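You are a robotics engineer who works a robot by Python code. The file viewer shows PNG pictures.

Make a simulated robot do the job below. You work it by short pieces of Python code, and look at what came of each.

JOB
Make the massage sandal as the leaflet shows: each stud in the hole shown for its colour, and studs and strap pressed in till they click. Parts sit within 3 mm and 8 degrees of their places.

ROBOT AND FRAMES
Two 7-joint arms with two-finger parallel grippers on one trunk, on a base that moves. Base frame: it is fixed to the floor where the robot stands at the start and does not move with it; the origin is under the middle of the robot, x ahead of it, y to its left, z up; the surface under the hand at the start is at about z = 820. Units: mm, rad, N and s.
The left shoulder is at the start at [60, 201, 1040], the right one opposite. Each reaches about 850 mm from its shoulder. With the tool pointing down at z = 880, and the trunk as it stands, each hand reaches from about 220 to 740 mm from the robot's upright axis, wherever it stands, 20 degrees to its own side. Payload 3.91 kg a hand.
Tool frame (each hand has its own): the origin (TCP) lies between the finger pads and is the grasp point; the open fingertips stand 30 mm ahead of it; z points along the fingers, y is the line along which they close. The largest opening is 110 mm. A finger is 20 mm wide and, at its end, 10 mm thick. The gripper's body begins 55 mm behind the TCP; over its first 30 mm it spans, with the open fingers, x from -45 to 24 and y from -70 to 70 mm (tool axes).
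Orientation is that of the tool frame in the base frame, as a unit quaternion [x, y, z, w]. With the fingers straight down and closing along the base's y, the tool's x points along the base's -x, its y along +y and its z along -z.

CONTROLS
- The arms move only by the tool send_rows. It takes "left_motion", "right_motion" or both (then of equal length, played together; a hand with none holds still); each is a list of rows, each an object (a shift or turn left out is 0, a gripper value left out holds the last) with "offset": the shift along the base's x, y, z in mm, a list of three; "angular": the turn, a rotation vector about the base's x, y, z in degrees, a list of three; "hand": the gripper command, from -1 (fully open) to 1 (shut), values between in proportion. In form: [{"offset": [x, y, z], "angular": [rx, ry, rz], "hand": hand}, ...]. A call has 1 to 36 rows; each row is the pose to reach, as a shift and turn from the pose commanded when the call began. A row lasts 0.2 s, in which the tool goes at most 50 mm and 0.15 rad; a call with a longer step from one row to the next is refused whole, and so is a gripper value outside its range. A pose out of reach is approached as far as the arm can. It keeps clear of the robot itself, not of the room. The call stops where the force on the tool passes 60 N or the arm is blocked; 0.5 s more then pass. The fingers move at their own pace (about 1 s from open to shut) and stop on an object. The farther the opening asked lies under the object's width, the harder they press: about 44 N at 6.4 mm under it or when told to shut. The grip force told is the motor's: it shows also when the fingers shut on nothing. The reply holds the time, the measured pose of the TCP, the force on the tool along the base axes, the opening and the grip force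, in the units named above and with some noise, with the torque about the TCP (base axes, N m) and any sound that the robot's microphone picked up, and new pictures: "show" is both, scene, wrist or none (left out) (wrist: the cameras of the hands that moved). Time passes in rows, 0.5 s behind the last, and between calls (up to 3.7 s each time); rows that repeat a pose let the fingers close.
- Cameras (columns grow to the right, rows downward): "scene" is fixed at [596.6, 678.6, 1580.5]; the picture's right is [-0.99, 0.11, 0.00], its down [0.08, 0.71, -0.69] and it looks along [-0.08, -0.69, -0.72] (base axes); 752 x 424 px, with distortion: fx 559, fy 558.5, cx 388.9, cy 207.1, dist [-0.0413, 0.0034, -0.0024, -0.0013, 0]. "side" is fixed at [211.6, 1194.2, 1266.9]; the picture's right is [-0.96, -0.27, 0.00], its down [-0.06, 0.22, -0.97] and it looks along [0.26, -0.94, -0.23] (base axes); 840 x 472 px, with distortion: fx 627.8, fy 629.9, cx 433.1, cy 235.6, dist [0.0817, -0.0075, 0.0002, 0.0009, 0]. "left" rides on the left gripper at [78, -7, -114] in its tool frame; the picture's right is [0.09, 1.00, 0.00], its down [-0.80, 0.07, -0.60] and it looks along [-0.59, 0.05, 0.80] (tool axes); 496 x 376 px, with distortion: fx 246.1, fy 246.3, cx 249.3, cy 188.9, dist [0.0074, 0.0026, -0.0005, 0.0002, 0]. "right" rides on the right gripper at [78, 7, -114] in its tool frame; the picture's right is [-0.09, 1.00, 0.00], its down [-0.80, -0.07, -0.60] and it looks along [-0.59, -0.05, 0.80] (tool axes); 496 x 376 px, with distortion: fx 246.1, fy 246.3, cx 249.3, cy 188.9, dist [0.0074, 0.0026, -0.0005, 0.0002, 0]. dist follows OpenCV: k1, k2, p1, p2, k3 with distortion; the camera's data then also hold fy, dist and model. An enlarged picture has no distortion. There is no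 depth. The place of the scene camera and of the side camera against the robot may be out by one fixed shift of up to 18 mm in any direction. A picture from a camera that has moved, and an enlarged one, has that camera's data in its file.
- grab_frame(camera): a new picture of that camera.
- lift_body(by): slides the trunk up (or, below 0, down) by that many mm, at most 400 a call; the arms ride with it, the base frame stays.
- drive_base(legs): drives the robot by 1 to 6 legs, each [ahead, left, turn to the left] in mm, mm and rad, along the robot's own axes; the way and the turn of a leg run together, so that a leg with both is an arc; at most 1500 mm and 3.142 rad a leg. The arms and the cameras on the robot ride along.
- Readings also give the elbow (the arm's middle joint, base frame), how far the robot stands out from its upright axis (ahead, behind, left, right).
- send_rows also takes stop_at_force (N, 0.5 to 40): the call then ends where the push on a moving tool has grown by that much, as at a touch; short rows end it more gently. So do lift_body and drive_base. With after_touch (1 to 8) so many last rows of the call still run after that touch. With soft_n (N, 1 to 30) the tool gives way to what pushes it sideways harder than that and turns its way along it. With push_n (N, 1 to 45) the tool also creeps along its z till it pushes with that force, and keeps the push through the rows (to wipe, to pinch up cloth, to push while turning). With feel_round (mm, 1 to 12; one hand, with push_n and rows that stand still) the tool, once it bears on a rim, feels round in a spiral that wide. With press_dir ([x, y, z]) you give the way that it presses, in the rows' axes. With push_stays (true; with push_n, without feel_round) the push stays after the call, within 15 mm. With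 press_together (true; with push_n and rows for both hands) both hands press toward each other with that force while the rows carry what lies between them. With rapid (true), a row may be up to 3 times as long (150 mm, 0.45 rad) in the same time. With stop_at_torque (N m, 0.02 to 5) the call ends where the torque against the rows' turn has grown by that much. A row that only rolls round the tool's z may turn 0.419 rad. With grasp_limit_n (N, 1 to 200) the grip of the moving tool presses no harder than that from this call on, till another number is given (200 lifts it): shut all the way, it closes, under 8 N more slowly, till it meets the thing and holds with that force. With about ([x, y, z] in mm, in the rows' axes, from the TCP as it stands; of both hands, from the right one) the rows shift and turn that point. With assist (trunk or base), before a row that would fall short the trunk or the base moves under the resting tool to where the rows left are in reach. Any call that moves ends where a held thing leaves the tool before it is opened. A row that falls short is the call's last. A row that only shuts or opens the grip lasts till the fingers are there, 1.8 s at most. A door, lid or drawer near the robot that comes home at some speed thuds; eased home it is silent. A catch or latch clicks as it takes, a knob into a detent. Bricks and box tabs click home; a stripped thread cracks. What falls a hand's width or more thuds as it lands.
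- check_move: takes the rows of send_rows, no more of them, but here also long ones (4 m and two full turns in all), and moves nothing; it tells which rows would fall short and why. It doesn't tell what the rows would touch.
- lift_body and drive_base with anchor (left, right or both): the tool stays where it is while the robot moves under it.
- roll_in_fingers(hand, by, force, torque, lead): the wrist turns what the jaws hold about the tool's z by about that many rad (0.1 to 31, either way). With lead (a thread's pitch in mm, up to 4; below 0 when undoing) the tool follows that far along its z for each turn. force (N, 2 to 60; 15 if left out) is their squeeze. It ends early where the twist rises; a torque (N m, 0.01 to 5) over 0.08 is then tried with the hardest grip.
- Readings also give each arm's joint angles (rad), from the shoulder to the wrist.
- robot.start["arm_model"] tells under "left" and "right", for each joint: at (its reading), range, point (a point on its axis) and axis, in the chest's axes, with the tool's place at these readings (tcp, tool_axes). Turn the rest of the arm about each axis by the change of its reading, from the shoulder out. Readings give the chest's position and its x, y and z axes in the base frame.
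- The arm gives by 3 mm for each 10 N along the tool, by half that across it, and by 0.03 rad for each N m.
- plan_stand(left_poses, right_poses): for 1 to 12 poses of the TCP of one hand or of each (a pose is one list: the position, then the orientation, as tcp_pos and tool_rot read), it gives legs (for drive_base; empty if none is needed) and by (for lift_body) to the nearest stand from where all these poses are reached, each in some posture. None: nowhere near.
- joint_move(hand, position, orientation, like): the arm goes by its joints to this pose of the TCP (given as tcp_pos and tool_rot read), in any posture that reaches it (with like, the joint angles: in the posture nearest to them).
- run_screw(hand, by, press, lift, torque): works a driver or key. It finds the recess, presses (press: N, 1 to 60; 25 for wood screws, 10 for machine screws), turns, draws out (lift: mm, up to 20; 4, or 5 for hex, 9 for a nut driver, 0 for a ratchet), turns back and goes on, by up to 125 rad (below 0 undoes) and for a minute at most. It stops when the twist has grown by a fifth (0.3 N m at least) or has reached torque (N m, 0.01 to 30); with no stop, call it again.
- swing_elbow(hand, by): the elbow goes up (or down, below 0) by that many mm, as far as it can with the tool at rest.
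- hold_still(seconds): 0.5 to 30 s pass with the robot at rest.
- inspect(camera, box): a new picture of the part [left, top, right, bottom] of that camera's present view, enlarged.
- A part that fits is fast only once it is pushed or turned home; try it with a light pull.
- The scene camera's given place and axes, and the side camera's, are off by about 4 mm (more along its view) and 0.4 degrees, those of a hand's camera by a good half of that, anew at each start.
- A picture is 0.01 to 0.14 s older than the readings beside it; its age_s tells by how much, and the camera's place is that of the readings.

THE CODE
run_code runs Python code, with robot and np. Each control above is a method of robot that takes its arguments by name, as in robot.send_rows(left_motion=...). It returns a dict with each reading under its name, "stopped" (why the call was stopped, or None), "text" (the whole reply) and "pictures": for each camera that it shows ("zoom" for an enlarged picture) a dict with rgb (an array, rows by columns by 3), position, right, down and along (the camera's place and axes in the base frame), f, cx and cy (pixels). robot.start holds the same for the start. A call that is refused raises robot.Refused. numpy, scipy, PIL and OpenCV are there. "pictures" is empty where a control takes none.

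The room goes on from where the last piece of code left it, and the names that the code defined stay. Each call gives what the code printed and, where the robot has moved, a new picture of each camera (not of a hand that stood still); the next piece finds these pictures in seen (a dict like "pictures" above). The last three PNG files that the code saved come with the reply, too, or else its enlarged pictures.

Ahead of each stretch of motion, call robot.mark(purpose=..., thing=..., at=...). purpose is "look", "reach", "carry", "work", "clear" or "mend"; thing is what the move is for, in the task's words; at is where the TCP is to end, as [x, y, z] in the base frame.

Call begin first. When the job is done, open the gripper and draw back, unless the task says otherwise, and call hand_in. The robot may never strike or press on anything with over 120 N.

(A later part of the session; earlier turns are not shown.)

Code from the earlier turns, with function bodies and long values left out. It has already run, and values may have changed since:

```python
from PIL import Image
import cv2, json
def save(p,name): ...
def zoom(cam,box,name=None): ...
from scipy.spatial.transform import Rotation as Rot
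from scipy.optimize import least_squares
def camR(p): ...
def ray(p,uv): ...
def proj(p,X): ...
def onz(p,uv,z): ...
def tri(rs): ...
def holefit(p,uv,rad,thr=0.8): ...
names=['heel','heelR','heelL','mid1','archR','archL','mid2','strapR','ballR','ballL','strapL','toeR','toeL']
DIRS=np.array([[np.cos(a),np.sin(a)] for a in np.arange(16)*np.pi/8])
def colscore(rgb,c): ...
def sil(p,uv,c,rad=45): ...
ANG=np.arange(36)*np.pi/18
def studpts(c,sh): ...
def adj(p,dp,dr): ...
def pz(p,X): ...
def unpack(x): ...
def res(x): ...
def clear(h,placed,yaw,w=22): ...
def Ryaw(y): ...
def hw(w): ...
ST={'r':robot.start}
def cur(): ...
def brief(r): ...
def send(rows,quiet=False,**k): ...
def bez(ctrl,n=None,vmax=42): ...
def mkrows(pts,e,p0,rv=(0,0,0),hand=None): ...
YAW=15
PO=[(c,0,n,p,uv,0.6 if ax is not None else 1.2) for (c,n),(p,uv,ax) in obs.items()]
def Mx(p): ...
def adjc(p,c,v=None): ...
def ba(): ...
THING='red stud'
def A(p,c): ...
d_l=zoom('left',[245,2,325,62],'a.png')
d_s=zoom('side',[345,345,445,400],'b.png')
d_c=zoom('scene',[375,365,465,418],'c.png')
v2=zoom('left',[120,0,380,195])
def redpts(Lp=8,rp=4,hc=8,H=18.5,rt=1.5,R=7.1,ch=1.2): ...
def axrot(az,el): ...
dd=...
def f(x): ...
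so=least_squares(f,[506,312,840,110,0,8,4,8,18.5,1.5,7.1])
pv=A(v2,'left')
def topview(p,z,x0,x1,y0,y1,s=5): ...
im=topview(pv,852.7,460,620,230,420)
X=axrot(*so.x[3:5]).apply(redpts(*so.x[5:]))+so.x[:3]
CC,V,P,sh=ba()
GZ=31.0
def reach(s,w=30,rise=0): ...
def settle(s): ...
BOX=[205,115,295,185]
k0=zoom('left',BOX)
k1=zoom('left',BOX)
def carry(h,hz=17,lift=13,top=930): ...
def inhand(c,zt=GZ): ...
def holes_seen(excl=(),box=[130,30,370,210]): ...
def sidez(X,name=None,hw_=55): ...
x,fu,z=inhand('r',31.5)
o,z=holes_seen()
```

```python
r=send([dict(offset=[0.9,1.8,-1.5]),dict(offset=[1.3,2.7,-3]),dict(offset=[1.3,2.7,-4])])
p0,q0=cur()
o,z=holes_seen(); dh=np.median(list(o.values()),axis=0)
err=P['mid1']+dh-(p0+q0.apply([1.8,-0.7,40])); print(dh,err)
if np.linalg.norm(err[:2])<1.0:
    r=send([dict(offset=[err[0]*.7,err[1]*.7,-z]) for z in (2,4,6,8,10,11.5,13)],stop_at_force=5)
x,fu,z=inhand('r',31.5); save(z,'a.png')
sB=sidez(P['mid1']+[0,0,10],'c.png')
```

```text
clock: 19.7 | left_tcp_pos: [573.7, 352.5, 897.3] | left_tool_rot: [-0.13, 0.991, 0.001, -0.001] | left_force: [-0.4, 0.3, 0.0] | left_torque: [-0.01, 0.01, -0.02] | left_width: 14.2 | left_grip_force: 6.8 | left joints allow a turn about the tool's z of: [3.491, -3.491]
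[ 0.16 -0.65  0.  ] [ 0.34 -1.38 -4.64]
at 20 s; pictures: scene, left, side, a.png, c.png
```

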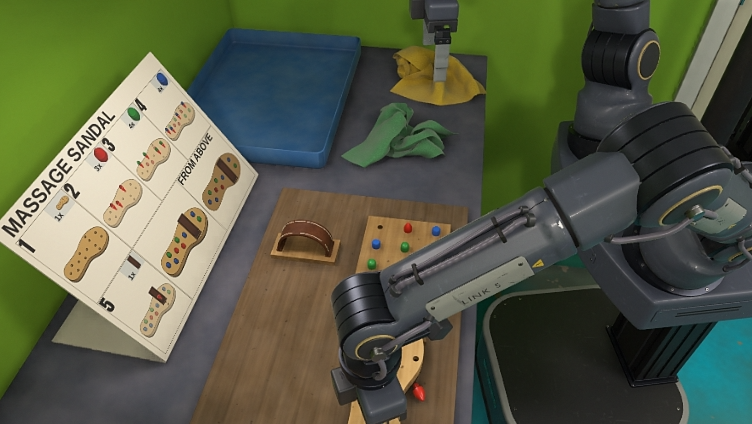

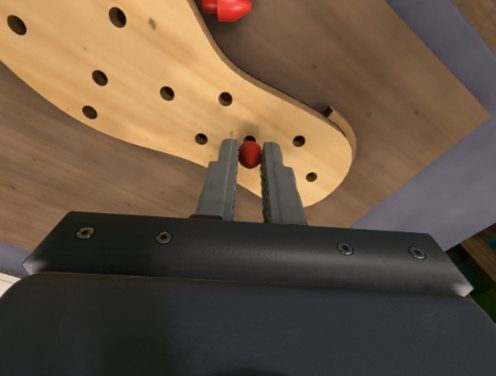

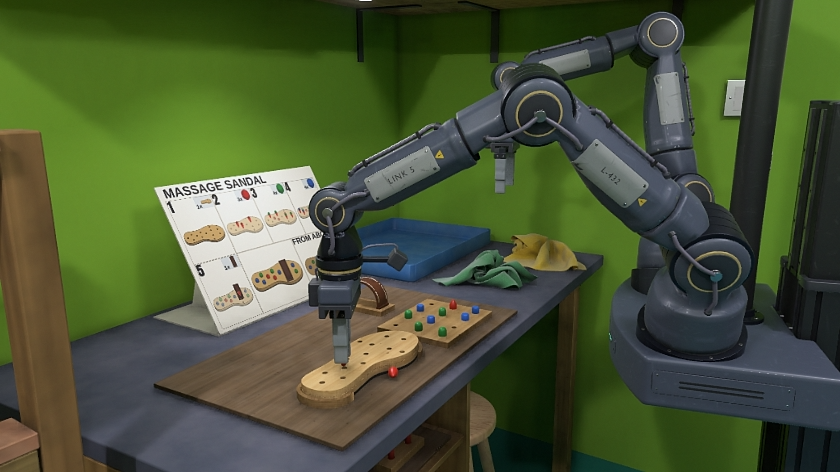

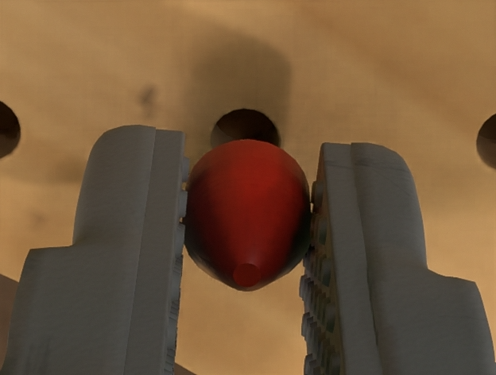

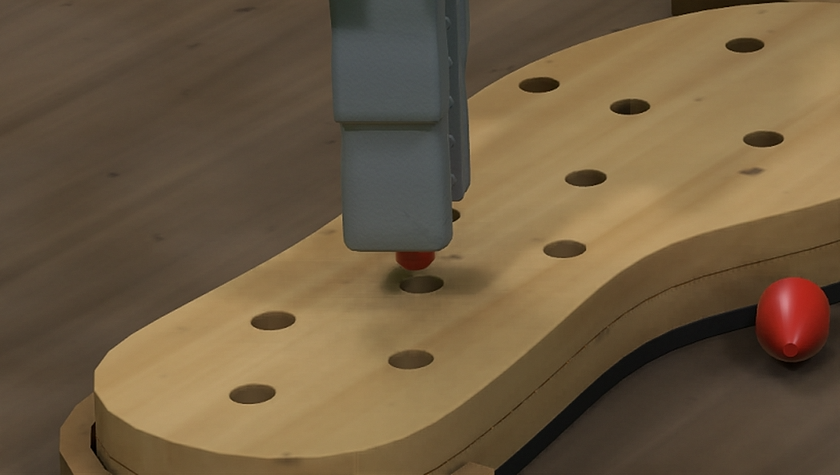

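```python
r=send([dict(offset=[-0.3,-1.0,-z]) for z in (1.5,3.5,5.5,8,10,12,14)],stop_at_force=5)
x,fu,z=inhand('r',31.5); save(z,'a.png')
sB=sidez(P['mid1']+[0,0,10],'c.png')
```

```text
clock: 22.0 | left_tcp_pos: [573.1, 351.2, 884.2] | left_tool_rot: [-0.13, 0.991, 0.001, -0.001] | left_force: [-0.6, -0.5, -0.3] | left_torque: [-0.02, -0.04, 0.0] | left_width: 14.2 | left_grip_force: 6.2 | left joints allow a turn about the tool's z of: [3.491, -3.491] | heard: snap | stopped in row 7 (left hand): the force on the tool changed by as much as was asked; the commanded pose now lies on the row's line, as far along as the tool got
at 22 s; pictures: scene, left, side, a.png, c.png
```

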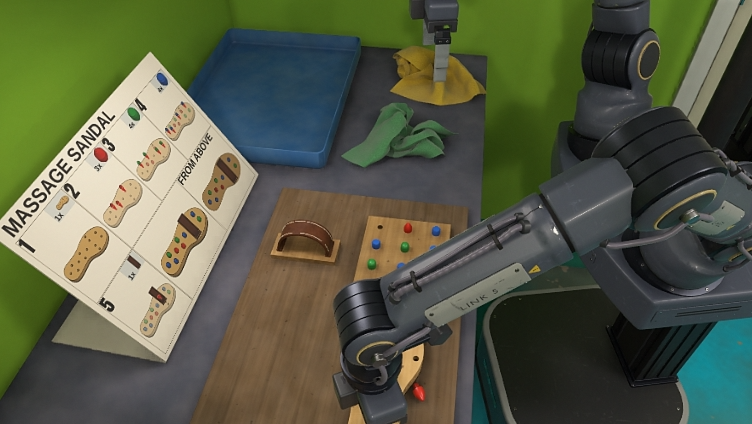

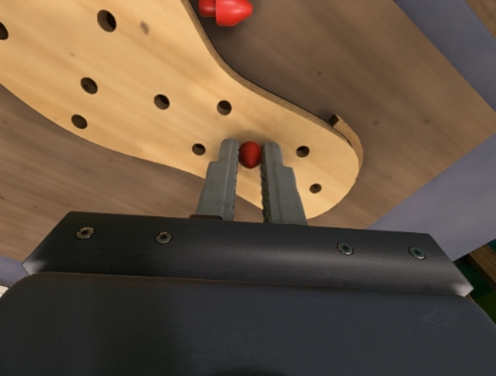

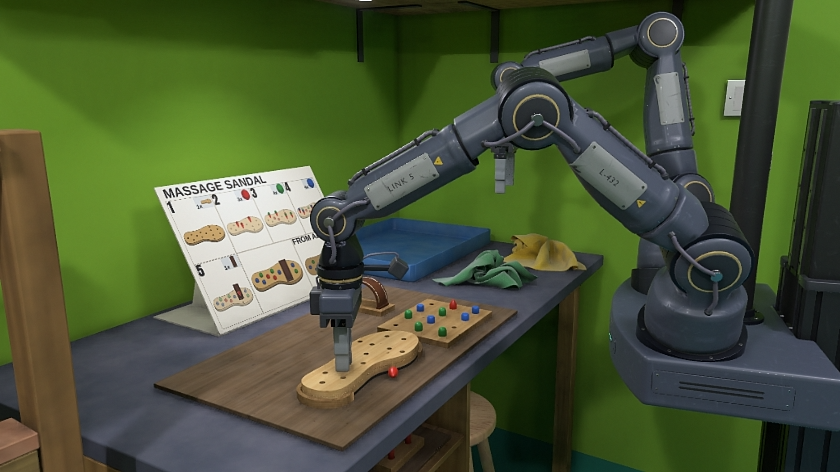

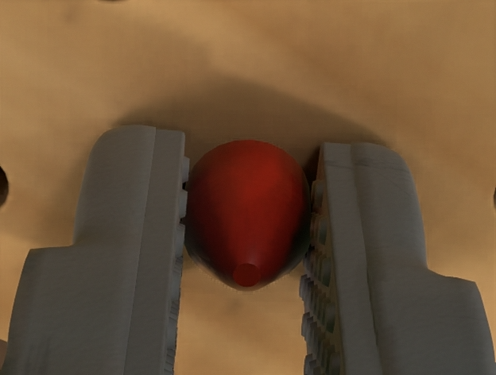

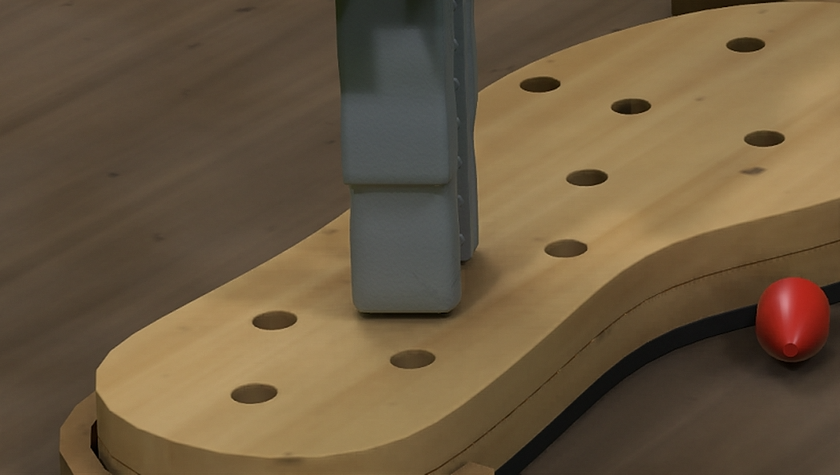

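```python
robot.mark(purpose='work',thing='red stud',at=(cur()[0]+[0,0,1.5]).tolist())
r=send([dict(offset=[0,0,z]) for z in (1,2,2,2,2)])
sB2=sidez(P['mid1']+[0,0,10],'c.png')
for uv in [(254,394),(274,320),(412,359),(566,248),(587,178),(764,138),(745,44)]:
    print(holefit(sB2,uv,30)[0]-holefit(sB,uv,30)[0])
```

```text
clock: 23.1 | left_tcp_pos: [572.2, 351.7, 885.7] | left_tool_rot: [-0.13, 0.991, 0.002, -0.001] | left_force: [0.8, -0.4, -2.0] | left_mean force: [-0.03, -0.04, -2.28] | left_torque: [0.03, 0.01, 0.0] | left_width: 14.2 | left_grip_force: 6.7 | left joints allow a turn about the tool's z of: [3.491, -3.491]
[  3.65 -10.  ]
[ 3.25 -8.62]
[ 3.43 -8.82]
[ 2.88 -6.26]
[ 2.54 -4.91]
[ 2.45 -3.63]
[ 1.78 -1.96]
at 23 s; pictures: scene, side, c.png
```

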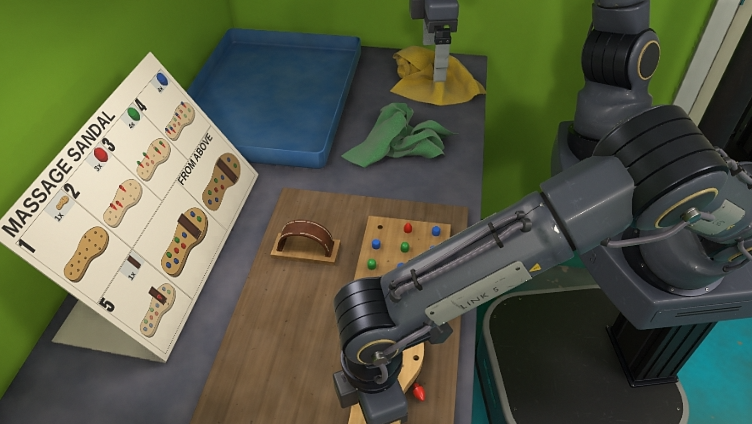

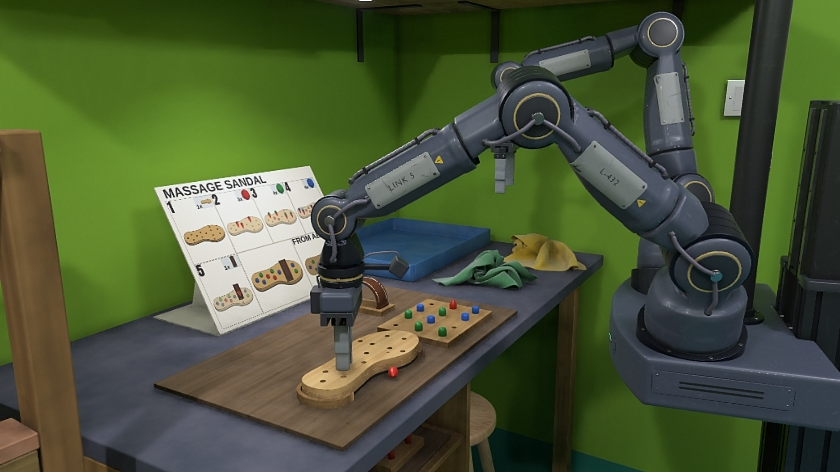

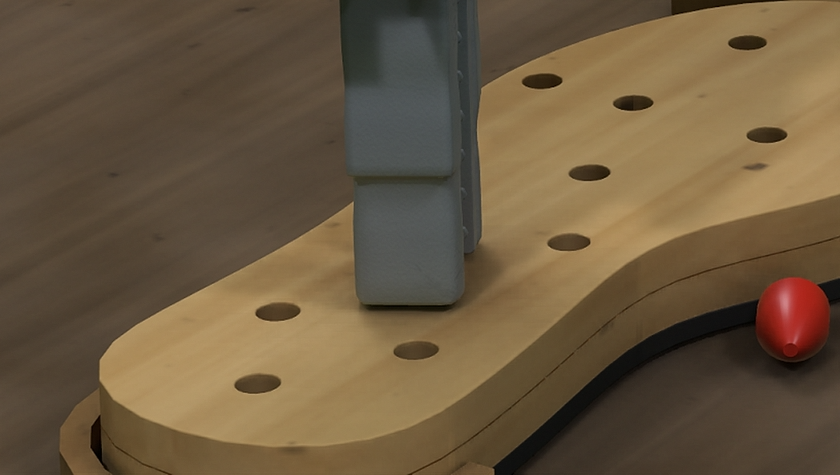

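```python
ST['cm']=cur()[0]+[0.3,-0.2,0.5]
def send(rows,quiet=False,gain=0.5,**k):
    r=robot.send_rows(left_motion=rows,**k); ST['r']=r
    m=np.array(r['left_tcp_pos']); c=ST['cm']+rows[-1].get('offset',[0,0,0])
    if r['stopped'] or 'about' in k or 'push_n' in k: ST['cm']=m
    else: ST['cm']=c+gain*(m-c)
    if not quiet: print(' | '.join(l.replace('left_','') for l in r['text'].split('\n') if not l.startswith(('right','trunk','robot x','stands','chest','left_joint','left_elbow','left joints'))),'| meas-cmd',m-c)
    return r
def arch(a,b,top,vmax=42): return bez([a]+[np.r_[a[:2],top]]*3+[np.r_[b[:2],top]]*3+[b],vmax=vmax)
def release(pre=(0,0,0)):
    robot.mark(purpose='clear',thing=THING,at=(cur()[0]+pre+[0,0,24]).tolist())
    rows=[dict(offset=list(pre))] if any(pre) else []
    send(rows+[dict(offset=list(pre),hand=hw(21))])
def reach(s,w=28):
    p0=ST['cm'].copy(); tgt=P[s]+[0,0,GZ+.3]
    robot.mark(purpose='reach',thing=THING,at=tgt.tolist())
    a=p0+[0,0,20]; b=tgt+[0,0,16]
    pts,e=arch(a,b,922)
    rows=[dict(offset=[0,0,z]) for z in (6,20)]+mkrows(pts,e,p0,hand=hw(w))+[dict(offset=(tgt-p0+[0,0,z]).tolist()) for z in (7,2,0)]
    r=send(rows); print('aim',tgt); assert not r['stopped']
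def grip(s):
    d=P[s]+[0,0,GZ+.3]-ST['cm']; assert np.linalg.norm(d)<4
    if np.linalg.norm(d)<0.7: rows=[dict(hand=1.0)]
    else: rows=[dict(offset=d.tolist()),dict(offset=d.tolist(),hand=1.0)]
    r=send(rows,grasp_limit_n=10); assert 13<r['left_width']<15.5
    ST['zt']=r['left_tcp_pos'][2]-P[s][2]
def inhand(c,zt=GZ):
    z=zoom('left',BOX); p=A(z,'left'); p0,q0=cur()
    s=sil(z,(248,185),c,110); pts=studpts(c,sh)*[1,1,-1]
    use=[4,11,12,13]
    f=lambda x:((pz(p,p0+q0.apply(pts+[x[0],-0.6,zt]))@DIRS.T).max(0)-s)[use]
    so=least_squares(f,[0]); return so.x[0],so.fun,z
def carry(h,c,hz=16,lift=13,top=930):
    x,fu,z=inhand(c,ST['zt']); print('in hand',x,fu,'zt',ST['zt']); ST['x']=x; assert abs(x)<4
    p0=ST['cm'].copy(); q0=cur()[1]; seat=P[h]+DH-q0.apply([x,-0.6,ST['zt']]); tgt=seat+[0,0,hz]
    robot.mark(purpose='carry',thing=THING,at=seat.tolist())
    pts,e=arch(p0+[0,0,lift],tgt+[0,0,4],top,40)
    rows=[dict(offset=[0,0,lift*f]) for f in (.2,.6,1)]+mkrows(pts,e,p0)+[dict(offset=(tgt-p0+[0,0,z]).tolist()) for z in (1.5,0)]
    r=send(rows); print('aim',tgt); assert not r['stopped']
FILLED=['mid1']; DH=np.zeros(3)
def measure(h,c):
    global DH
    x,fu,z=inhand(c,ST['zt']); print('in hand',x,fu)
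    o,z2=holes_seen(FILLED+[h]); print(o); dh=np.median(list(o.values()),axis=0)
    p0,q0=cur(); err=P[h]+dh-(p0+q0.apply([(x+ST['x'])/2,-0.6,ST['zt']])); print('dh',dh,'err',err)
    DH=0.5*(DH+dh)
    Image.fromarray(np.hstack([z['rgb'],z2['rgb']])).save('a.png')
    s=sidez(P[h]+[0,0,10],'b.png')
    return err
release((0.6,-0.2,-1.9))
reach('r01'); grip('r01'); carry('ballL','r'); err=measure('ballL','r')
```

```text
clock: 24.2 | tcp_pos: [573.7, 351.0, 884.3] | tool_rot: [-0.13, 0.991, 0.002, -0.001] | force: [1.0, -0.1, -0.2] | torque: [0.03, 0.02, -0.02] | width: 21.0 | grip_force: 0.0 | meas-cmd [ 0.6 -0.3 -0. ]
clock: 28.4 | tcp_pos: [482.5, 9.4, 870.0] | tool_rot: [-0.13, 0.991, 0.002, -0.001] | force: [-0.5, 0.8, 2.0] | torque: [0.0, -0.04, 0.03] | width: 28.0 | grip_force: 0.1 | meas-cmd [-0.66 -0.7  -1.1 ]
aim [483.16  10.1  871.1 ]
clock: 30.5 | tcp_pos: [483.3, 11.6, 871.1] | tool_rot: [-0.13, 0.991, 0.001, -0.001] | force: [0.6, 2.0, -0.3] | torque: [0.04, 0.0, 0.01] | width: 14.1 | grip_force: 10.6 | meas-cmd [0.14 1.5  0.  ]
in hand 0.9915569044343961 [ 2.29 -4.09  0.8   5.27] zt 31.303923684297047
clock: 34.2 | tcp_pos: [566.8, 253.9, 899.7] | tool_rot: [-0.13, 0.991, 0.001, -0.002] | force: [0.4, -0.6, -0.4] | torque: [0.02, 0.03, -0.02] | width: 14.1 | grip_force: 10.4 | meas-cmd [ 1.68 -1.48 -0.26]
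aim [565.12 255.38 899.96]
in hand -0.24927328498527238 [2.32 1.01 0.74 0.67]
{'archR': array([ 0.28, -1.03,  0.  ]), 'archL': array([ 0.33, -1.02,  0.  ]), 'mid2': array([ 0.27, -0.96,  0.  ]), 'strapR': array([ 0.23, -0.85,  0.  ]), 'ballR': array([ 0.23, -0.83,  0.  ]), 'toeR': array([ 0.26, -0.84,  0.  ]), 'toeL': array([ 0.26, -0.89,  0.  ])}
dh [ 0.26 -0.89  0.  ] err [ -1.95   0.44 -15.74]
at 34 s; pictures: scene, left, side, a.png, b.png
```

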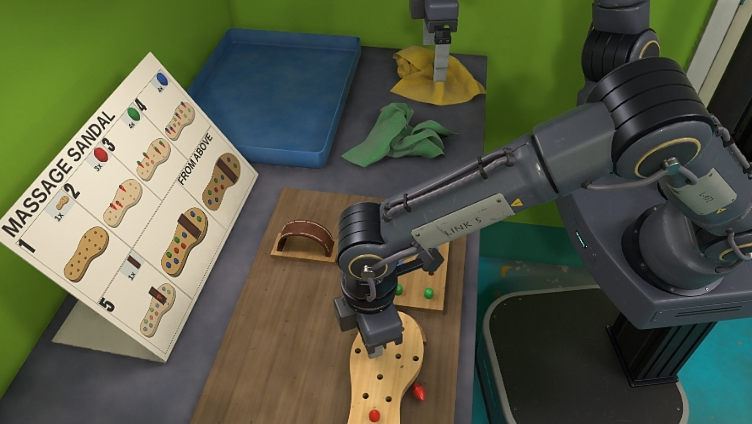

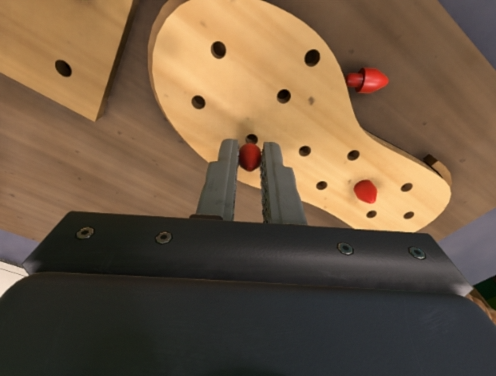

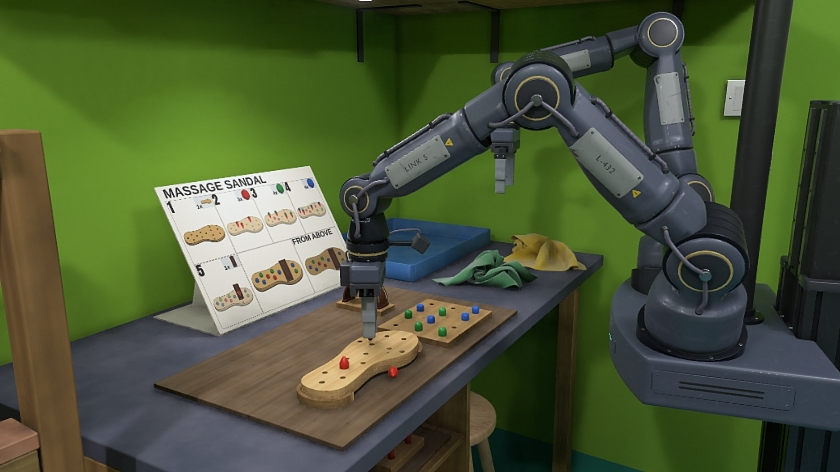

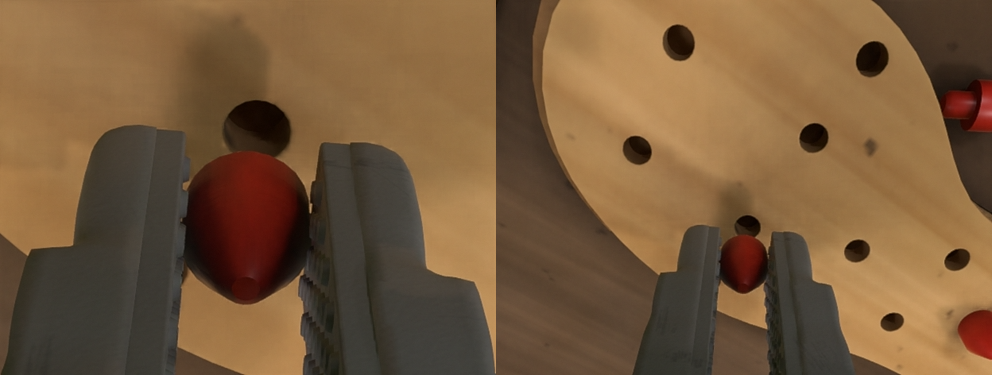

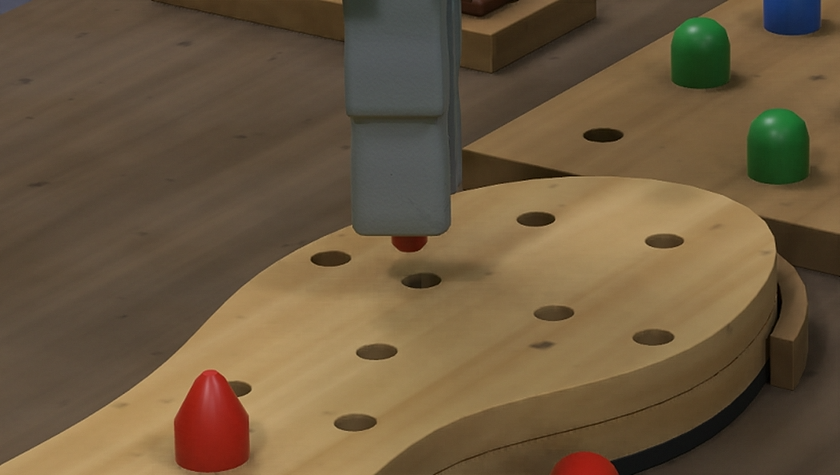

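```python
def insert(err,F=7):
    p0=cur()[0]; robot.mark(purpose='work',thing=THING,at=(p0+err).tolist())
    D=-err[2]
    zs=[D-13.5,D-11.5,D-9.5,D-7.5,D-5,D-2.5,D-.5,D+1,D+2.5]
    rows=[dict(offset=[float(err[0]),float(err[1]),-float(z)]) for z in zs]
    r=send(rows,stop_at_force=F); ok='snap' in r['text'] or 'click' in r['text']
    print('seat z',p0[2]+err[2],'snapped',ok); return ok
ok=insert(np.array([-2.3,0.0,err[2]]))
x,fu,z=inhand('r',31.3); print(x); save(z,'a.png')
d_l=zoom('left',[335,45,415,105],'b.png'); d_s=zoom('side',[345,345,445,400]); d_c=zoom('scene',[375,365,465,418],'c.png')
```

```text
clock: 36.2 | tcp_pos: [564.1, 254.5, 883.6] | tool_rot: [-0.131, 0.991, 0.001, -0.001] | force: [0.7, 1.3, 3.7] | torque: [0.04, -0.02, 0.0] | width: 14.1 | grip_force: 11.4 | meas-cmd [ 0.44 -0.14  2.01]
seat z 883.9611439529973 snapped False
-0.08931945214647244
at 36 s; pictures: scene, left, side, a.png, b.png, c.png
```

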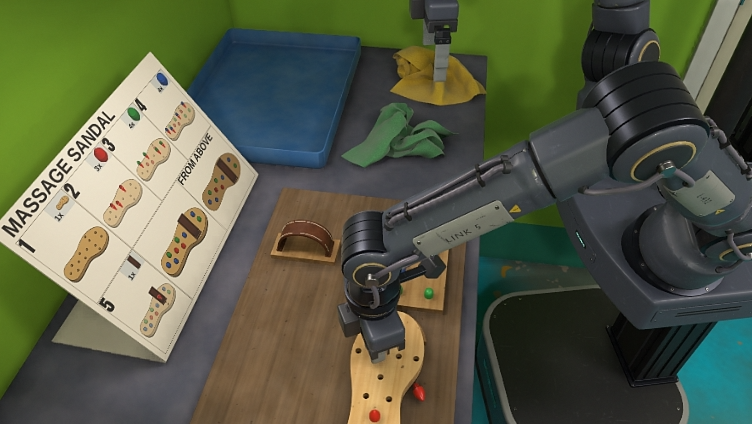

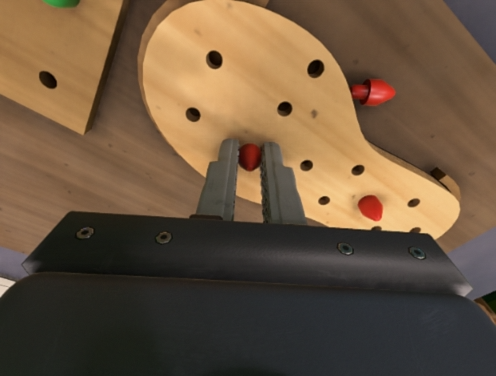

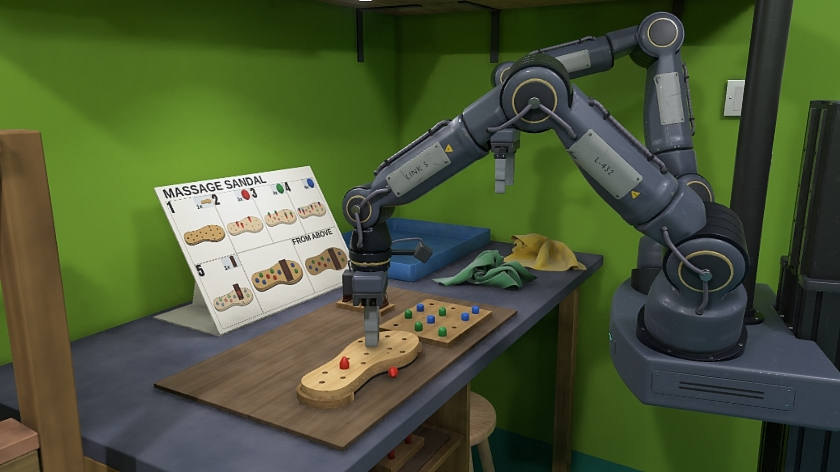

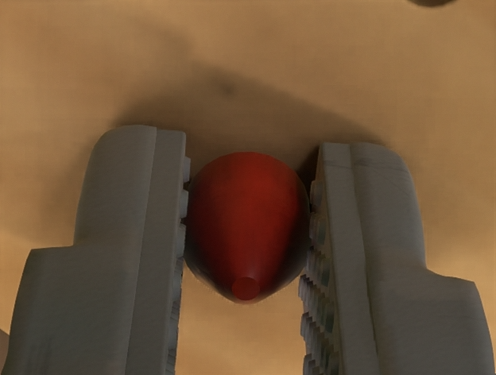

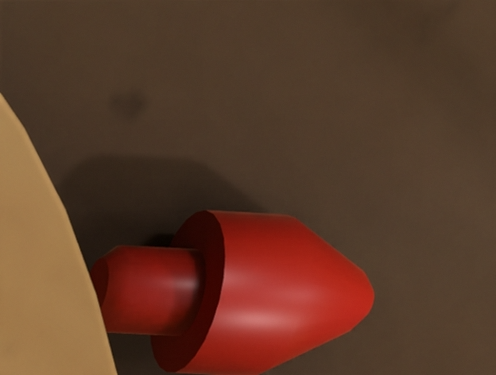

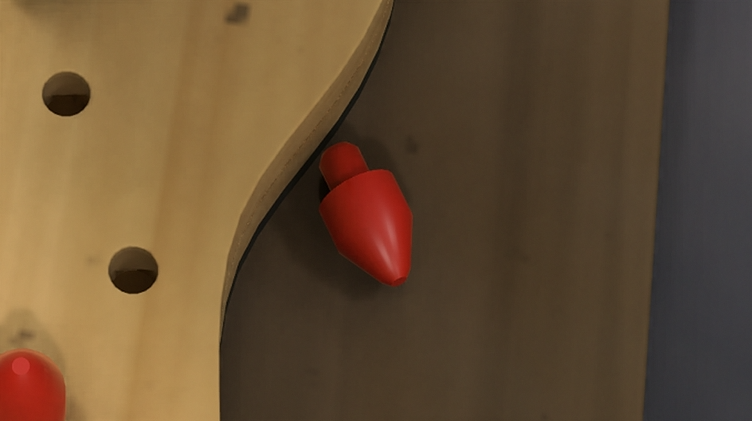

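```python
r=send([dict(offset=[0,0,-z]) for z in (1.2,2.4)])
x,fu,z=inhand('r',31.3); print(x)
d_l=zoom('left',[335,62,415,122],'b.png')
```

```text
clock: 36.8 | tcp_pos: [564.3, 255.8, 882.7] | tool_rot: [-0.13, 0.992, 0.0, 0.001] | force: [-0.5, 2.3, 8.2] | torque: [0.0, 0.01, 0.01] | width: 14.1 | grip_force: 11.2 | heard: snap | meas-cmd [0.42 1.23 2.5 ]
1.5309719747536712
at 37 s; pictures: scene, side, b.png
```

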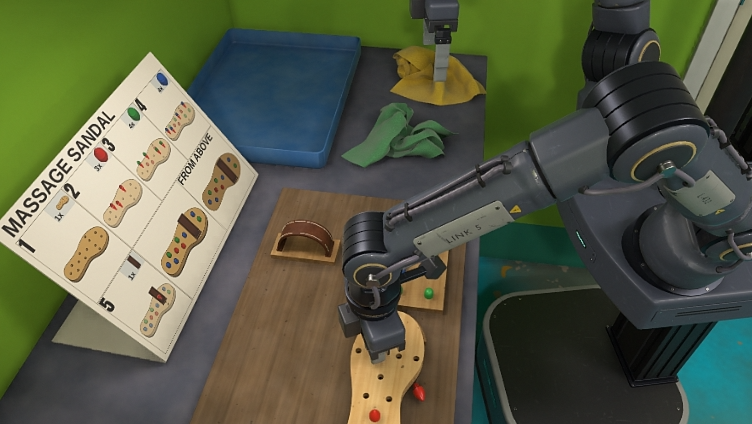

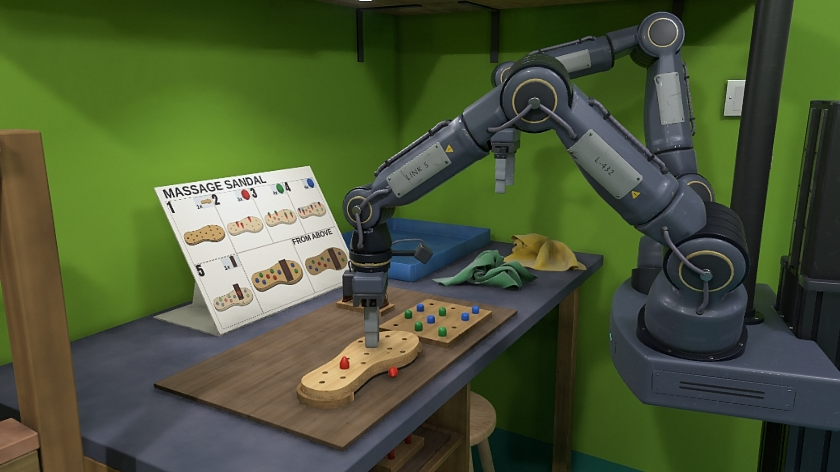

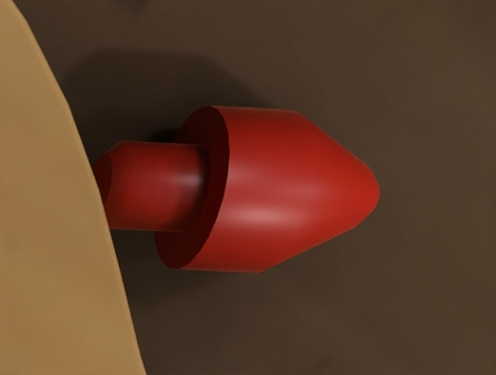

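```python
FILLED.append('ballL')
d2=dd+[(A(d_l,'left'),sil(d_l,(290,150),'r',200))]
def f(x):
    X=axrot(x[3],0).apply(redpts(x[4],3.9,x[5],x[6],1.6,7.15))+x[:3]
    r=[(pz(p,X)@DIRS.T).max(0)-s for p,s in d2]; r[3][6:11]=0
    return np.concatenate(r)
so=least_squares(f,[506,312,838,107,9,7.5,18]); print(so.x,np.abs(so.fun).max())
B=so.x[:3].copy(); AZ=so.x[3]
edge=np.array([onz(A(d_l,'left'),uv,852.66) for uv in [(14,0),(73,102),(103,192),(146,374)]]); print(edge)
edge2=np.array([onz(A(d_c,'scene'),uv,852.66) for uv in [(384,0),(355,50),(320,98),(285,143),(255,182),(237,215),(226,250),(221,300)]]); print(edge2)
am=robot.start['arm_model']['left']; AT=np.array(am['at']); RG=np.array(am['range']); PT=np.array(am['point']); AX=np.array(am['axis'])
def fk(q):
    Rm=np.eye(3); t=np.zeros(3); J=[]
    for i in range(7):
        J.append(Rm@PT[i]+t)
        Ri=Rot.from_rotvec(AX[i]/np.linalg.norm(AX[i])*(q[i]-AT[i])).as_matrix()
        t=t+Rm@(PT[i]-Ri@PT[i]); Rm=Rm@Ri
    ch=np.array(ST['r']['chest position'])
    return Rm@am['tcp']+t+ch,Rot.from_matrix(Rm@np.array(am['tool_axes']).T),np.array(J)+ch
qn=np.array(ST['r']['left_joint angles']); print(qn,fk(qn)[0])
def ik(p,Rq,q0):
    def g(q):
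        a,b,_=fk(q); return np.r_[a-p,(b*Rq.inv()).as_rotvec()*300,(q-q0)*np.array([1,1,1,1,.3,.3,.3])]
    s=least_squares(g,np.clip(q0,RG[:,0]+.06,RG[:,1]-.06),bounds=(RG[:,0]+.05,RG[:,1]-.05)); return s.x,np.linalg.norm(s.fun[:6])
TH=10
def Rpick(az,th):
    a=np.array([np.cos(np.radians(az)),np.sin(np.radians(az)),0]); t=np.radians(th); Z=np.array([0,0,1.])
    z=-Z*np.cos(t)-a*np.sin(t); x=a*np.cos(t)-Z*np.sin(t); return Rot.from_matrix(np.c_[x,np.cross(z,x),z])
def Rins(psi,th):
    a=np.array([np.cos(np.radians(psi)),np.sin(np.radians(psi)),0]); t=np.radians(th); Z=np.array([0,0,1.])
    z=a*np.cos(t)-Z*np.sin(t); x=Z*np.cos(t)+a*np.sin(t); return Rot.from_matrix(np.c_[x,np.cross(z,x),z])
SB=np.array([-10.5,0,30-3.1])
Rp=Rpick(AZ,TH); pp=B-Rp.apply(SB); qp,e_=ik(pp,Rp,qn); print('pick',pp,qp,e_)
for psi in (20,10,0,-15,-30):
    Ri=Rins(psi,TH); pi_=P['archR']-Ri.apply(SB)
    for w in ([0,-1,-2.8],[0,-1,2.8],[2.5,1,0],[-2.5,1,0],[-1.5,1,-1.5]):
        q,e_=ik(pi_,Ri,np.r_[qp[:4],w]); print(psi,q,round(e_,1),fk(q)[2][3])
```

```text
[508.01 308.36 836.29 107.14   7.37   9.24  19.13] 8.943116910220056
[[498.25 277.57 852.66]
 [503.35 286.53 852.66]
 [508.84 293.17 852.66]
 [521.7  306.49 852.66]]
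[[499.2  280.36 852.66]
 [505.91 289.66 852.66]
 [513.54 298.3  852.66]
 [520.96 306.24 852.66]
 [527.24 313.02 852.66]
 [531.19 318.83 852.66]
 [533.91 325.06 852.66]
 [535.88 334.04 852.66]]
[-0.04  0.81 -0.17  1.36 -0.27  0.97  0.33] [561.06 253.6  884.88]
pick [503.59 322.71 860.95] [ 0.18  0.68 -0.2   1.56 -0.05  0.81 -1.58] 0.002096681798122286
20 [-0.22  1.09 -0.61  2.13  0.23 -1.38 -2.95] 0.0 [ 351.27  193.12 1209.94]
20 [ 0.18  0.95 -0.16  2.13  0.11 -1.44  2.94] 0.0 [ 329.24  313.68 1208.66]
20 [ 1.33  1.72  1.23  2.13  2.81  1.24 -1.71] 0.1 [137.94 488.14 881.82]
20 [-0.54  1.42 -1.01  2.13 -2.81  1.24  0.68] 0.1 [ 345.09   55.41 1147.23]
20 [-0.54  1.42 -1.01  2.13 -2.81  1.24  0.68] 0.1 [ 345.1    55.48 1147.29]
10 [-0.09  1.05 -0.62  2.14 -0.08 -1.44 -2.95] 0.0 [ 349.72  232.52 1209.67]
10 [ 0.29  0.91 -0.18  2.14 -0.19 -1.39  2.95] 0.0 [ 313.51  344.04 1209.98]
10 [ 1.04  1.08  0.68  2.14  2.81  1.2  -0.89] 0.1 [ 209.35  496.45 1102.8 ]
10 [-0.63  2.01 -1.43  2.13 -2.81  1.3   1.37] 8.3 [307.12 -17.35 967.3 ]
10 [-0.63  2.01 -1.43  2.13 -2.81  1.3   1.37] 8.3 [307.12 -17.35 967.3 ]
0 [ 0.02  1.   -0.64  2.1  -0.38 -1.46 -2.95] 0.0 [ 343.62  268.7  1209.26]
0 [ 0.46  0.86 -0.11  2.1  -0.51 -1.28  2.95] 0.0 [ 288.07  383.57 1208.13]
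0 [ 0.32  0.88 -0.28  2.1   2.67  1.34 -0.08] 0.0 [ 306.48  351.57 1213.79]
0 [-0.48  2.01 -1.46  2.09 -2.81  1.56  1.34] 19.9 [330.22  17.72 954.57]
0 [ 1.6   2.01  1.59  2.09 -2.81  0.63 -2.64] 14.0 [ 49.85 438.48 800.71]
-15 [ 0.23  0.93 -0.56  1.98 -0.82 -1.42 -2.95] 0.0 [ 321.8   328.36 1209.9 ]
-15 [ 0.92  0.85  0.3   1.98 -1.02 -0.95  2.95] 0.0 [ 212.34  467.22 1179.83]
-15 [ 0.41  0.86 -0.34  1.98  2.25  1.29  0.08] 0.0 [ 293.84  371.75 1212.6 ]
-15 [ 1.61  1.61  1.37  1.98 -2.81  0.22 -2.33] 0.0 [ 46.93 512.47 911.32]
-15 [ 1.61  1.61  1.37  1.98 -2.81  0.22 -2.33] 0.0 [ 46.92 512.46 911.32]
-30 [ 0.46  0.88 -0.39  1.8  -1.25 -1.32 -2.87] 0.0 [ 292.73  381.83 1203.54]
-30 [ 1.46  1.23  1.07  1.9  -1.57 -0.25  2.95] 32.4 [  93.13  536.54 1037.32]
-30 [ 0.47  0.88 -0.37  1.8   1.88  1.31  0.27] 0.0 [ 290.58  384.62 1203.47]
-30 [ 1.12  0.91  0.51  1.8  -1.62 -0.77 -2.95] 0.2 [ 174.8   497.53 1151.99]
-30 [ 1.12  0.91  0.51  1.8  -1.62 -0.77 -2.95] 0.2 [ 175.06  497.35 1152.22]
at 37 s; pictures: none, as the robot has not moved
```

```python
from scipy.spatial.transform import Slerp
B=np.array([507.4,310.6,837.3]); AZ=107.3
SB=np.array([-11.2,-0.6,30-4.1])
Rp=Rpick(AZ,8); pp=B-Rp.apply(SB); print(pp)
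def trap(n,k=2.0):
    v=np.minimum(1,np.minimum(np.arange(1,n+1),np.arange(n,0,-1))/(k+1)); return np.cumsum(v)/v.sum()
def poserows(ps,Rs,hand=None):
    p0=ST['cm']; q0=cur()[1]; rows=[]
    for p,Rq in zip(ps,Rs):
        d=dict(offset=(np.array(p)-p0).tolist(),angular=(Rq*q0.inv()).as_rotvec(degrees=True).tolist())
        if hand is not None: d['hand']=hand
        rows.append(d)
    return rows
ST['cm']=ST['cm']+[0,0,-1.2]
release((0,0,3.5))
p0=ST['cm'].copy(); q0=cur()[1]
robot.mark(purpose='mend',thing='fallen red stud',at=pp.tolist())
hov=pp+[0,0,28]
pts,e=bez([p0+[0,0,24],p0+[0,0,50],np.r_[hov[:2],935],np.r_[hov[:2],925],hov],n=14)
sl=Slerp([0,1],Rot.concatenate([q0,Rp])); ee=np.clip(np.r_[trap(13),1],0,1)
rows=poserows([p0+[0,0,8],p0+[0,0,24]]+list(pts),[q0,q0]+[sl(t) for t in ee])
print(robot.check_move(left_motion=rows)['text'])
r=send(rows); print(hov)
def overlay(z,cam,X,col=(0,255,255)):
    im=z['rgb'].copy()
    for u in pz(A(z,cam),X): cv2.circle(im,(int(round(u[0])),int(round(u[1]))),1,col,-1)
    return im
z=zoom('left',[205,115,305,195]); zp=z
X=axrot(AZ,0).apply(redpts(9,3.9,7.7,18.4,1.6,7.15))+B
Image.fromarray(np.hstack([z['rgb'],overlay(z,'left',X)])).save('a.png')
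z=sidez(B+[0,0,15]); Image.fromarray(overlay(z,'side',X)).save('b.png')
Image.fromarray(overlay(d_c,'scene',X)).save('c.png')
```

```text
[503.6  324.81 861.39]
clock: 37.7 | tcp_pos: [564.3, 255.9, 882.5] | tool_rot: [-0.13, 0.992, 0.0, 0.0] | force: [0.3, 0.1, 0.4] | torque: [-0.04, -0.01, -0.03] | width: 21.0 | grip_force: 0.1 | meas-cmd [ 0.21  0.72 -1.25]
every row is in reach
clock: 41.4 | tcp_pos: [502.6, 325.0, 888.7] | tool_rot: [0.59, 0.804, -0.044, 0.055] | force: [-0.1, -0.5, 0.0] | torque: [-0.01, 0.01, -0.03] | width: 21.0 | grip_force: 0.0 | meas-cmd [-1.    0.19 -0.69]
[503.6  324.81 889.39]
at 41 s; pictures: scene, left, side, a.png, b.png, c.png
```

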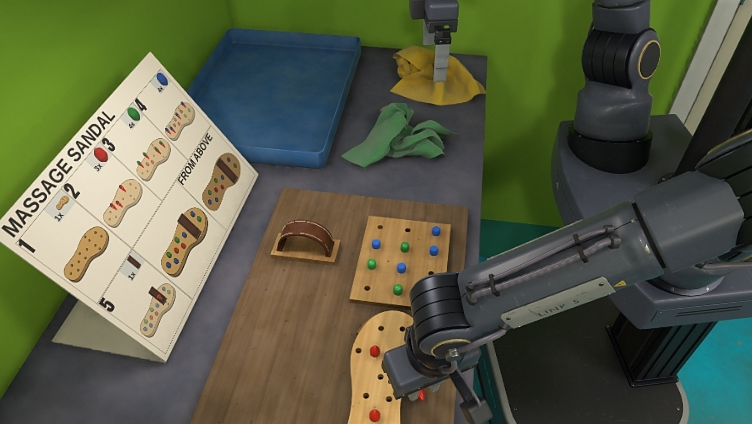

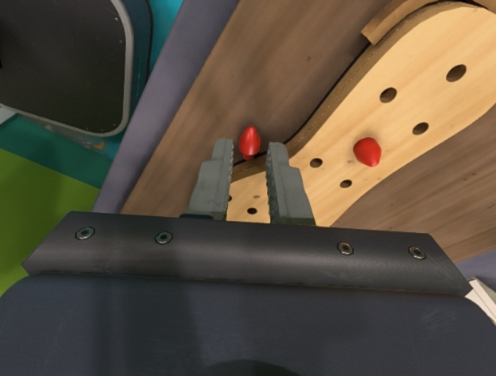

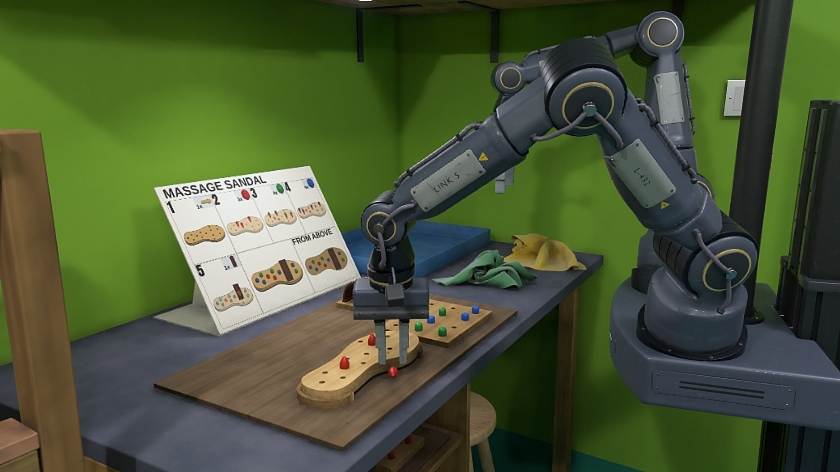

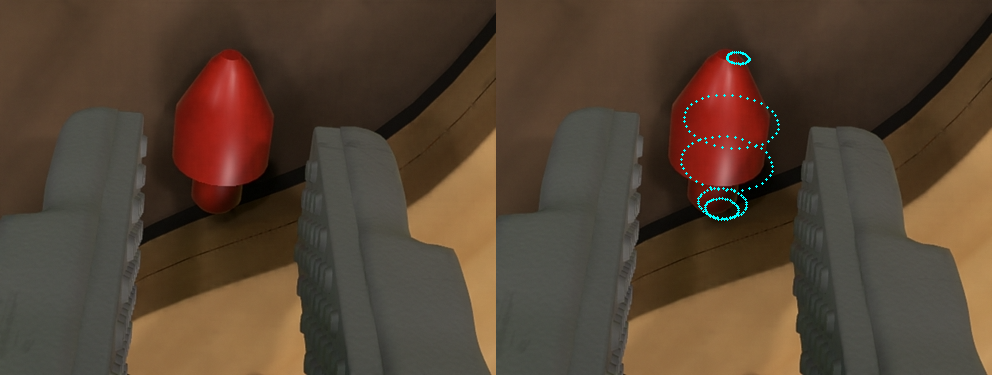

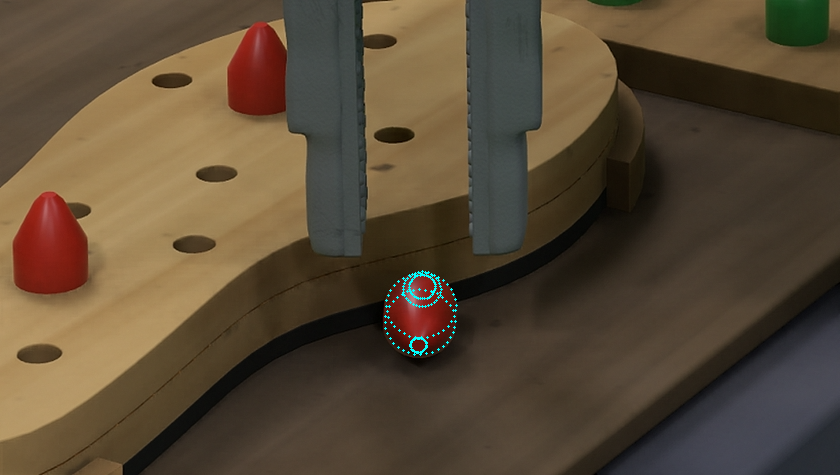

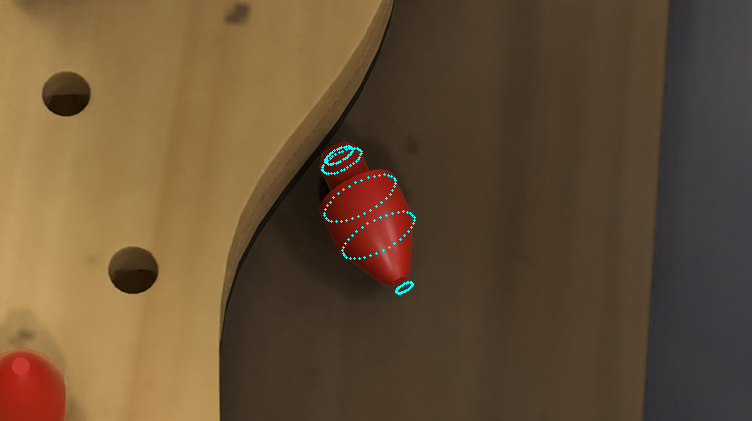

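```python
tgt=pp+[-0.6,-0.3,0]; d=tgt-ST['cm']
rows=[dict(offset=[d[0],d[1],d[2]*f]) for f in (.18,.36,.54,.72,.86,.95,1)]
r=send(rows,stop_at_force=4); print(tgt)
z=zoom('left',[205,125,305,205])
p0,q0=cur(); X=axrot(AZ,0).apply(redpts(9,3.9,7.7,18.4,1.6,7.15))+p0+q0.apply(SB)
Image.fromarray(np.hstack([z['rgb'],overlay(z,'left',X)])).save('a.png')
z=sidez(B+[0,0,15],'b.png')
```

```text
clock: 42.9 | tcp_pos: [502.9, 324.1, 871.3] | tool_rot: [0.59, 0.804, -0.043, 0.056] | force: [0.2, -0.5, 0.6] | torque: [0.0, -0.03, 0.02] | width: 21.0 | grip_force: 0.1 | stopped in row 5 (left hand): the force on the tool changed by as much as was asked; the commanded pose now lies on the row's line, as far along as the tool got | meas-cmd [-0.1  -0.41  9.91]
[503.   324.51 861.39]
at 43 s; pictures: scene, left, side, a.png, b.png
```

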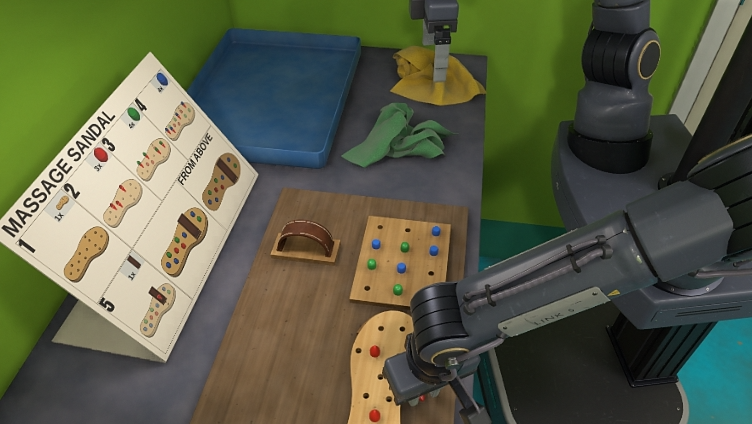

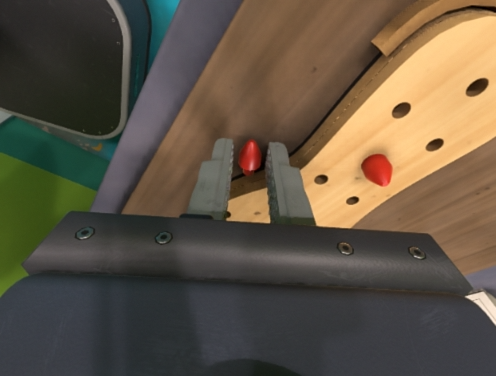

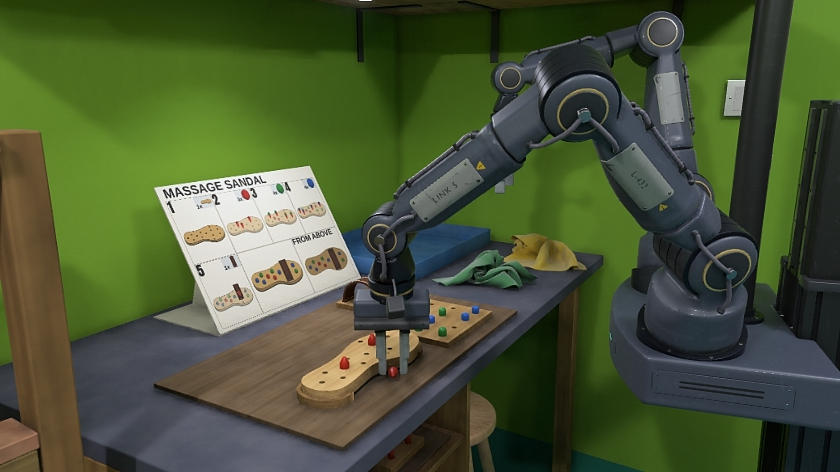

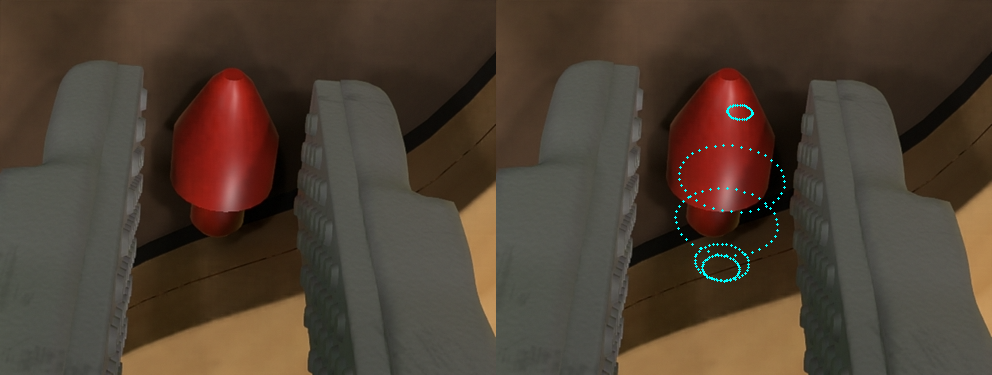

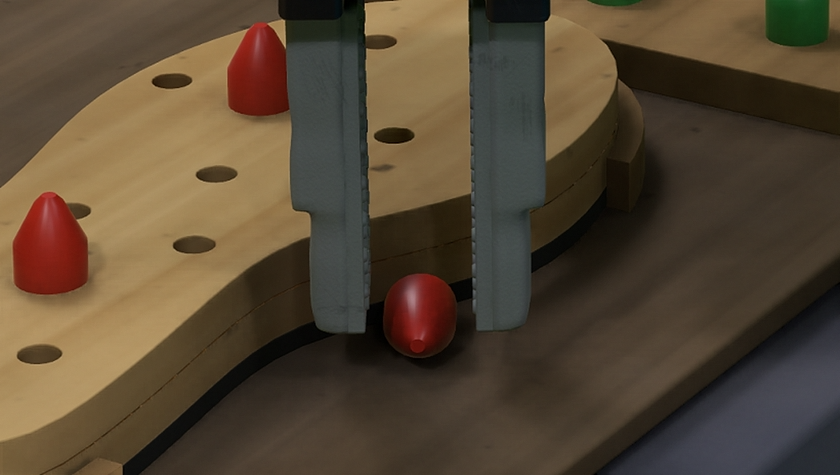

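```python
n_=np.array([0.955,0.297,0]); a_=np.array([-0.297,0.955,0]); sft=-0.9*n_+0.4*a_
rows=[dict(offset=(sft+[0,0,-z]).tolist(),hand=hw(17.6)) for z in (0,0.5,1.5,3,5,7,8.5,9.8)]
r=send(rows,stop_at_force=4)
z=zoom('left',[205,125,305,205])
p0,q0=cur(); X=axrot(AZ,0).apply(redpts(9,3.9,7.7,18.4,1.6,7.15))+p0+q0.apply(SB)
Image.fromarray(np.hstack([z['rgb'],overlay(z,'left',X)])).save('a.png')
z=sidez(B+[0,0,15],'b.png')
```

```text
clock: 44.9 | tcp_pos: [501.9, 325.3, 861.9] | tool_rot: [0.59, 0.804, -0.044, 0.055] | force: [-0.1, 0.4, 0.1] | torque: [-0.02, 0.0, -0.02] | width: 18.0 | grip_force: 0.0 | meas-cmd [-0.02  1.09  0.4 ]
at 45 s; pictures: scene, left, side, a.png, b.png
```

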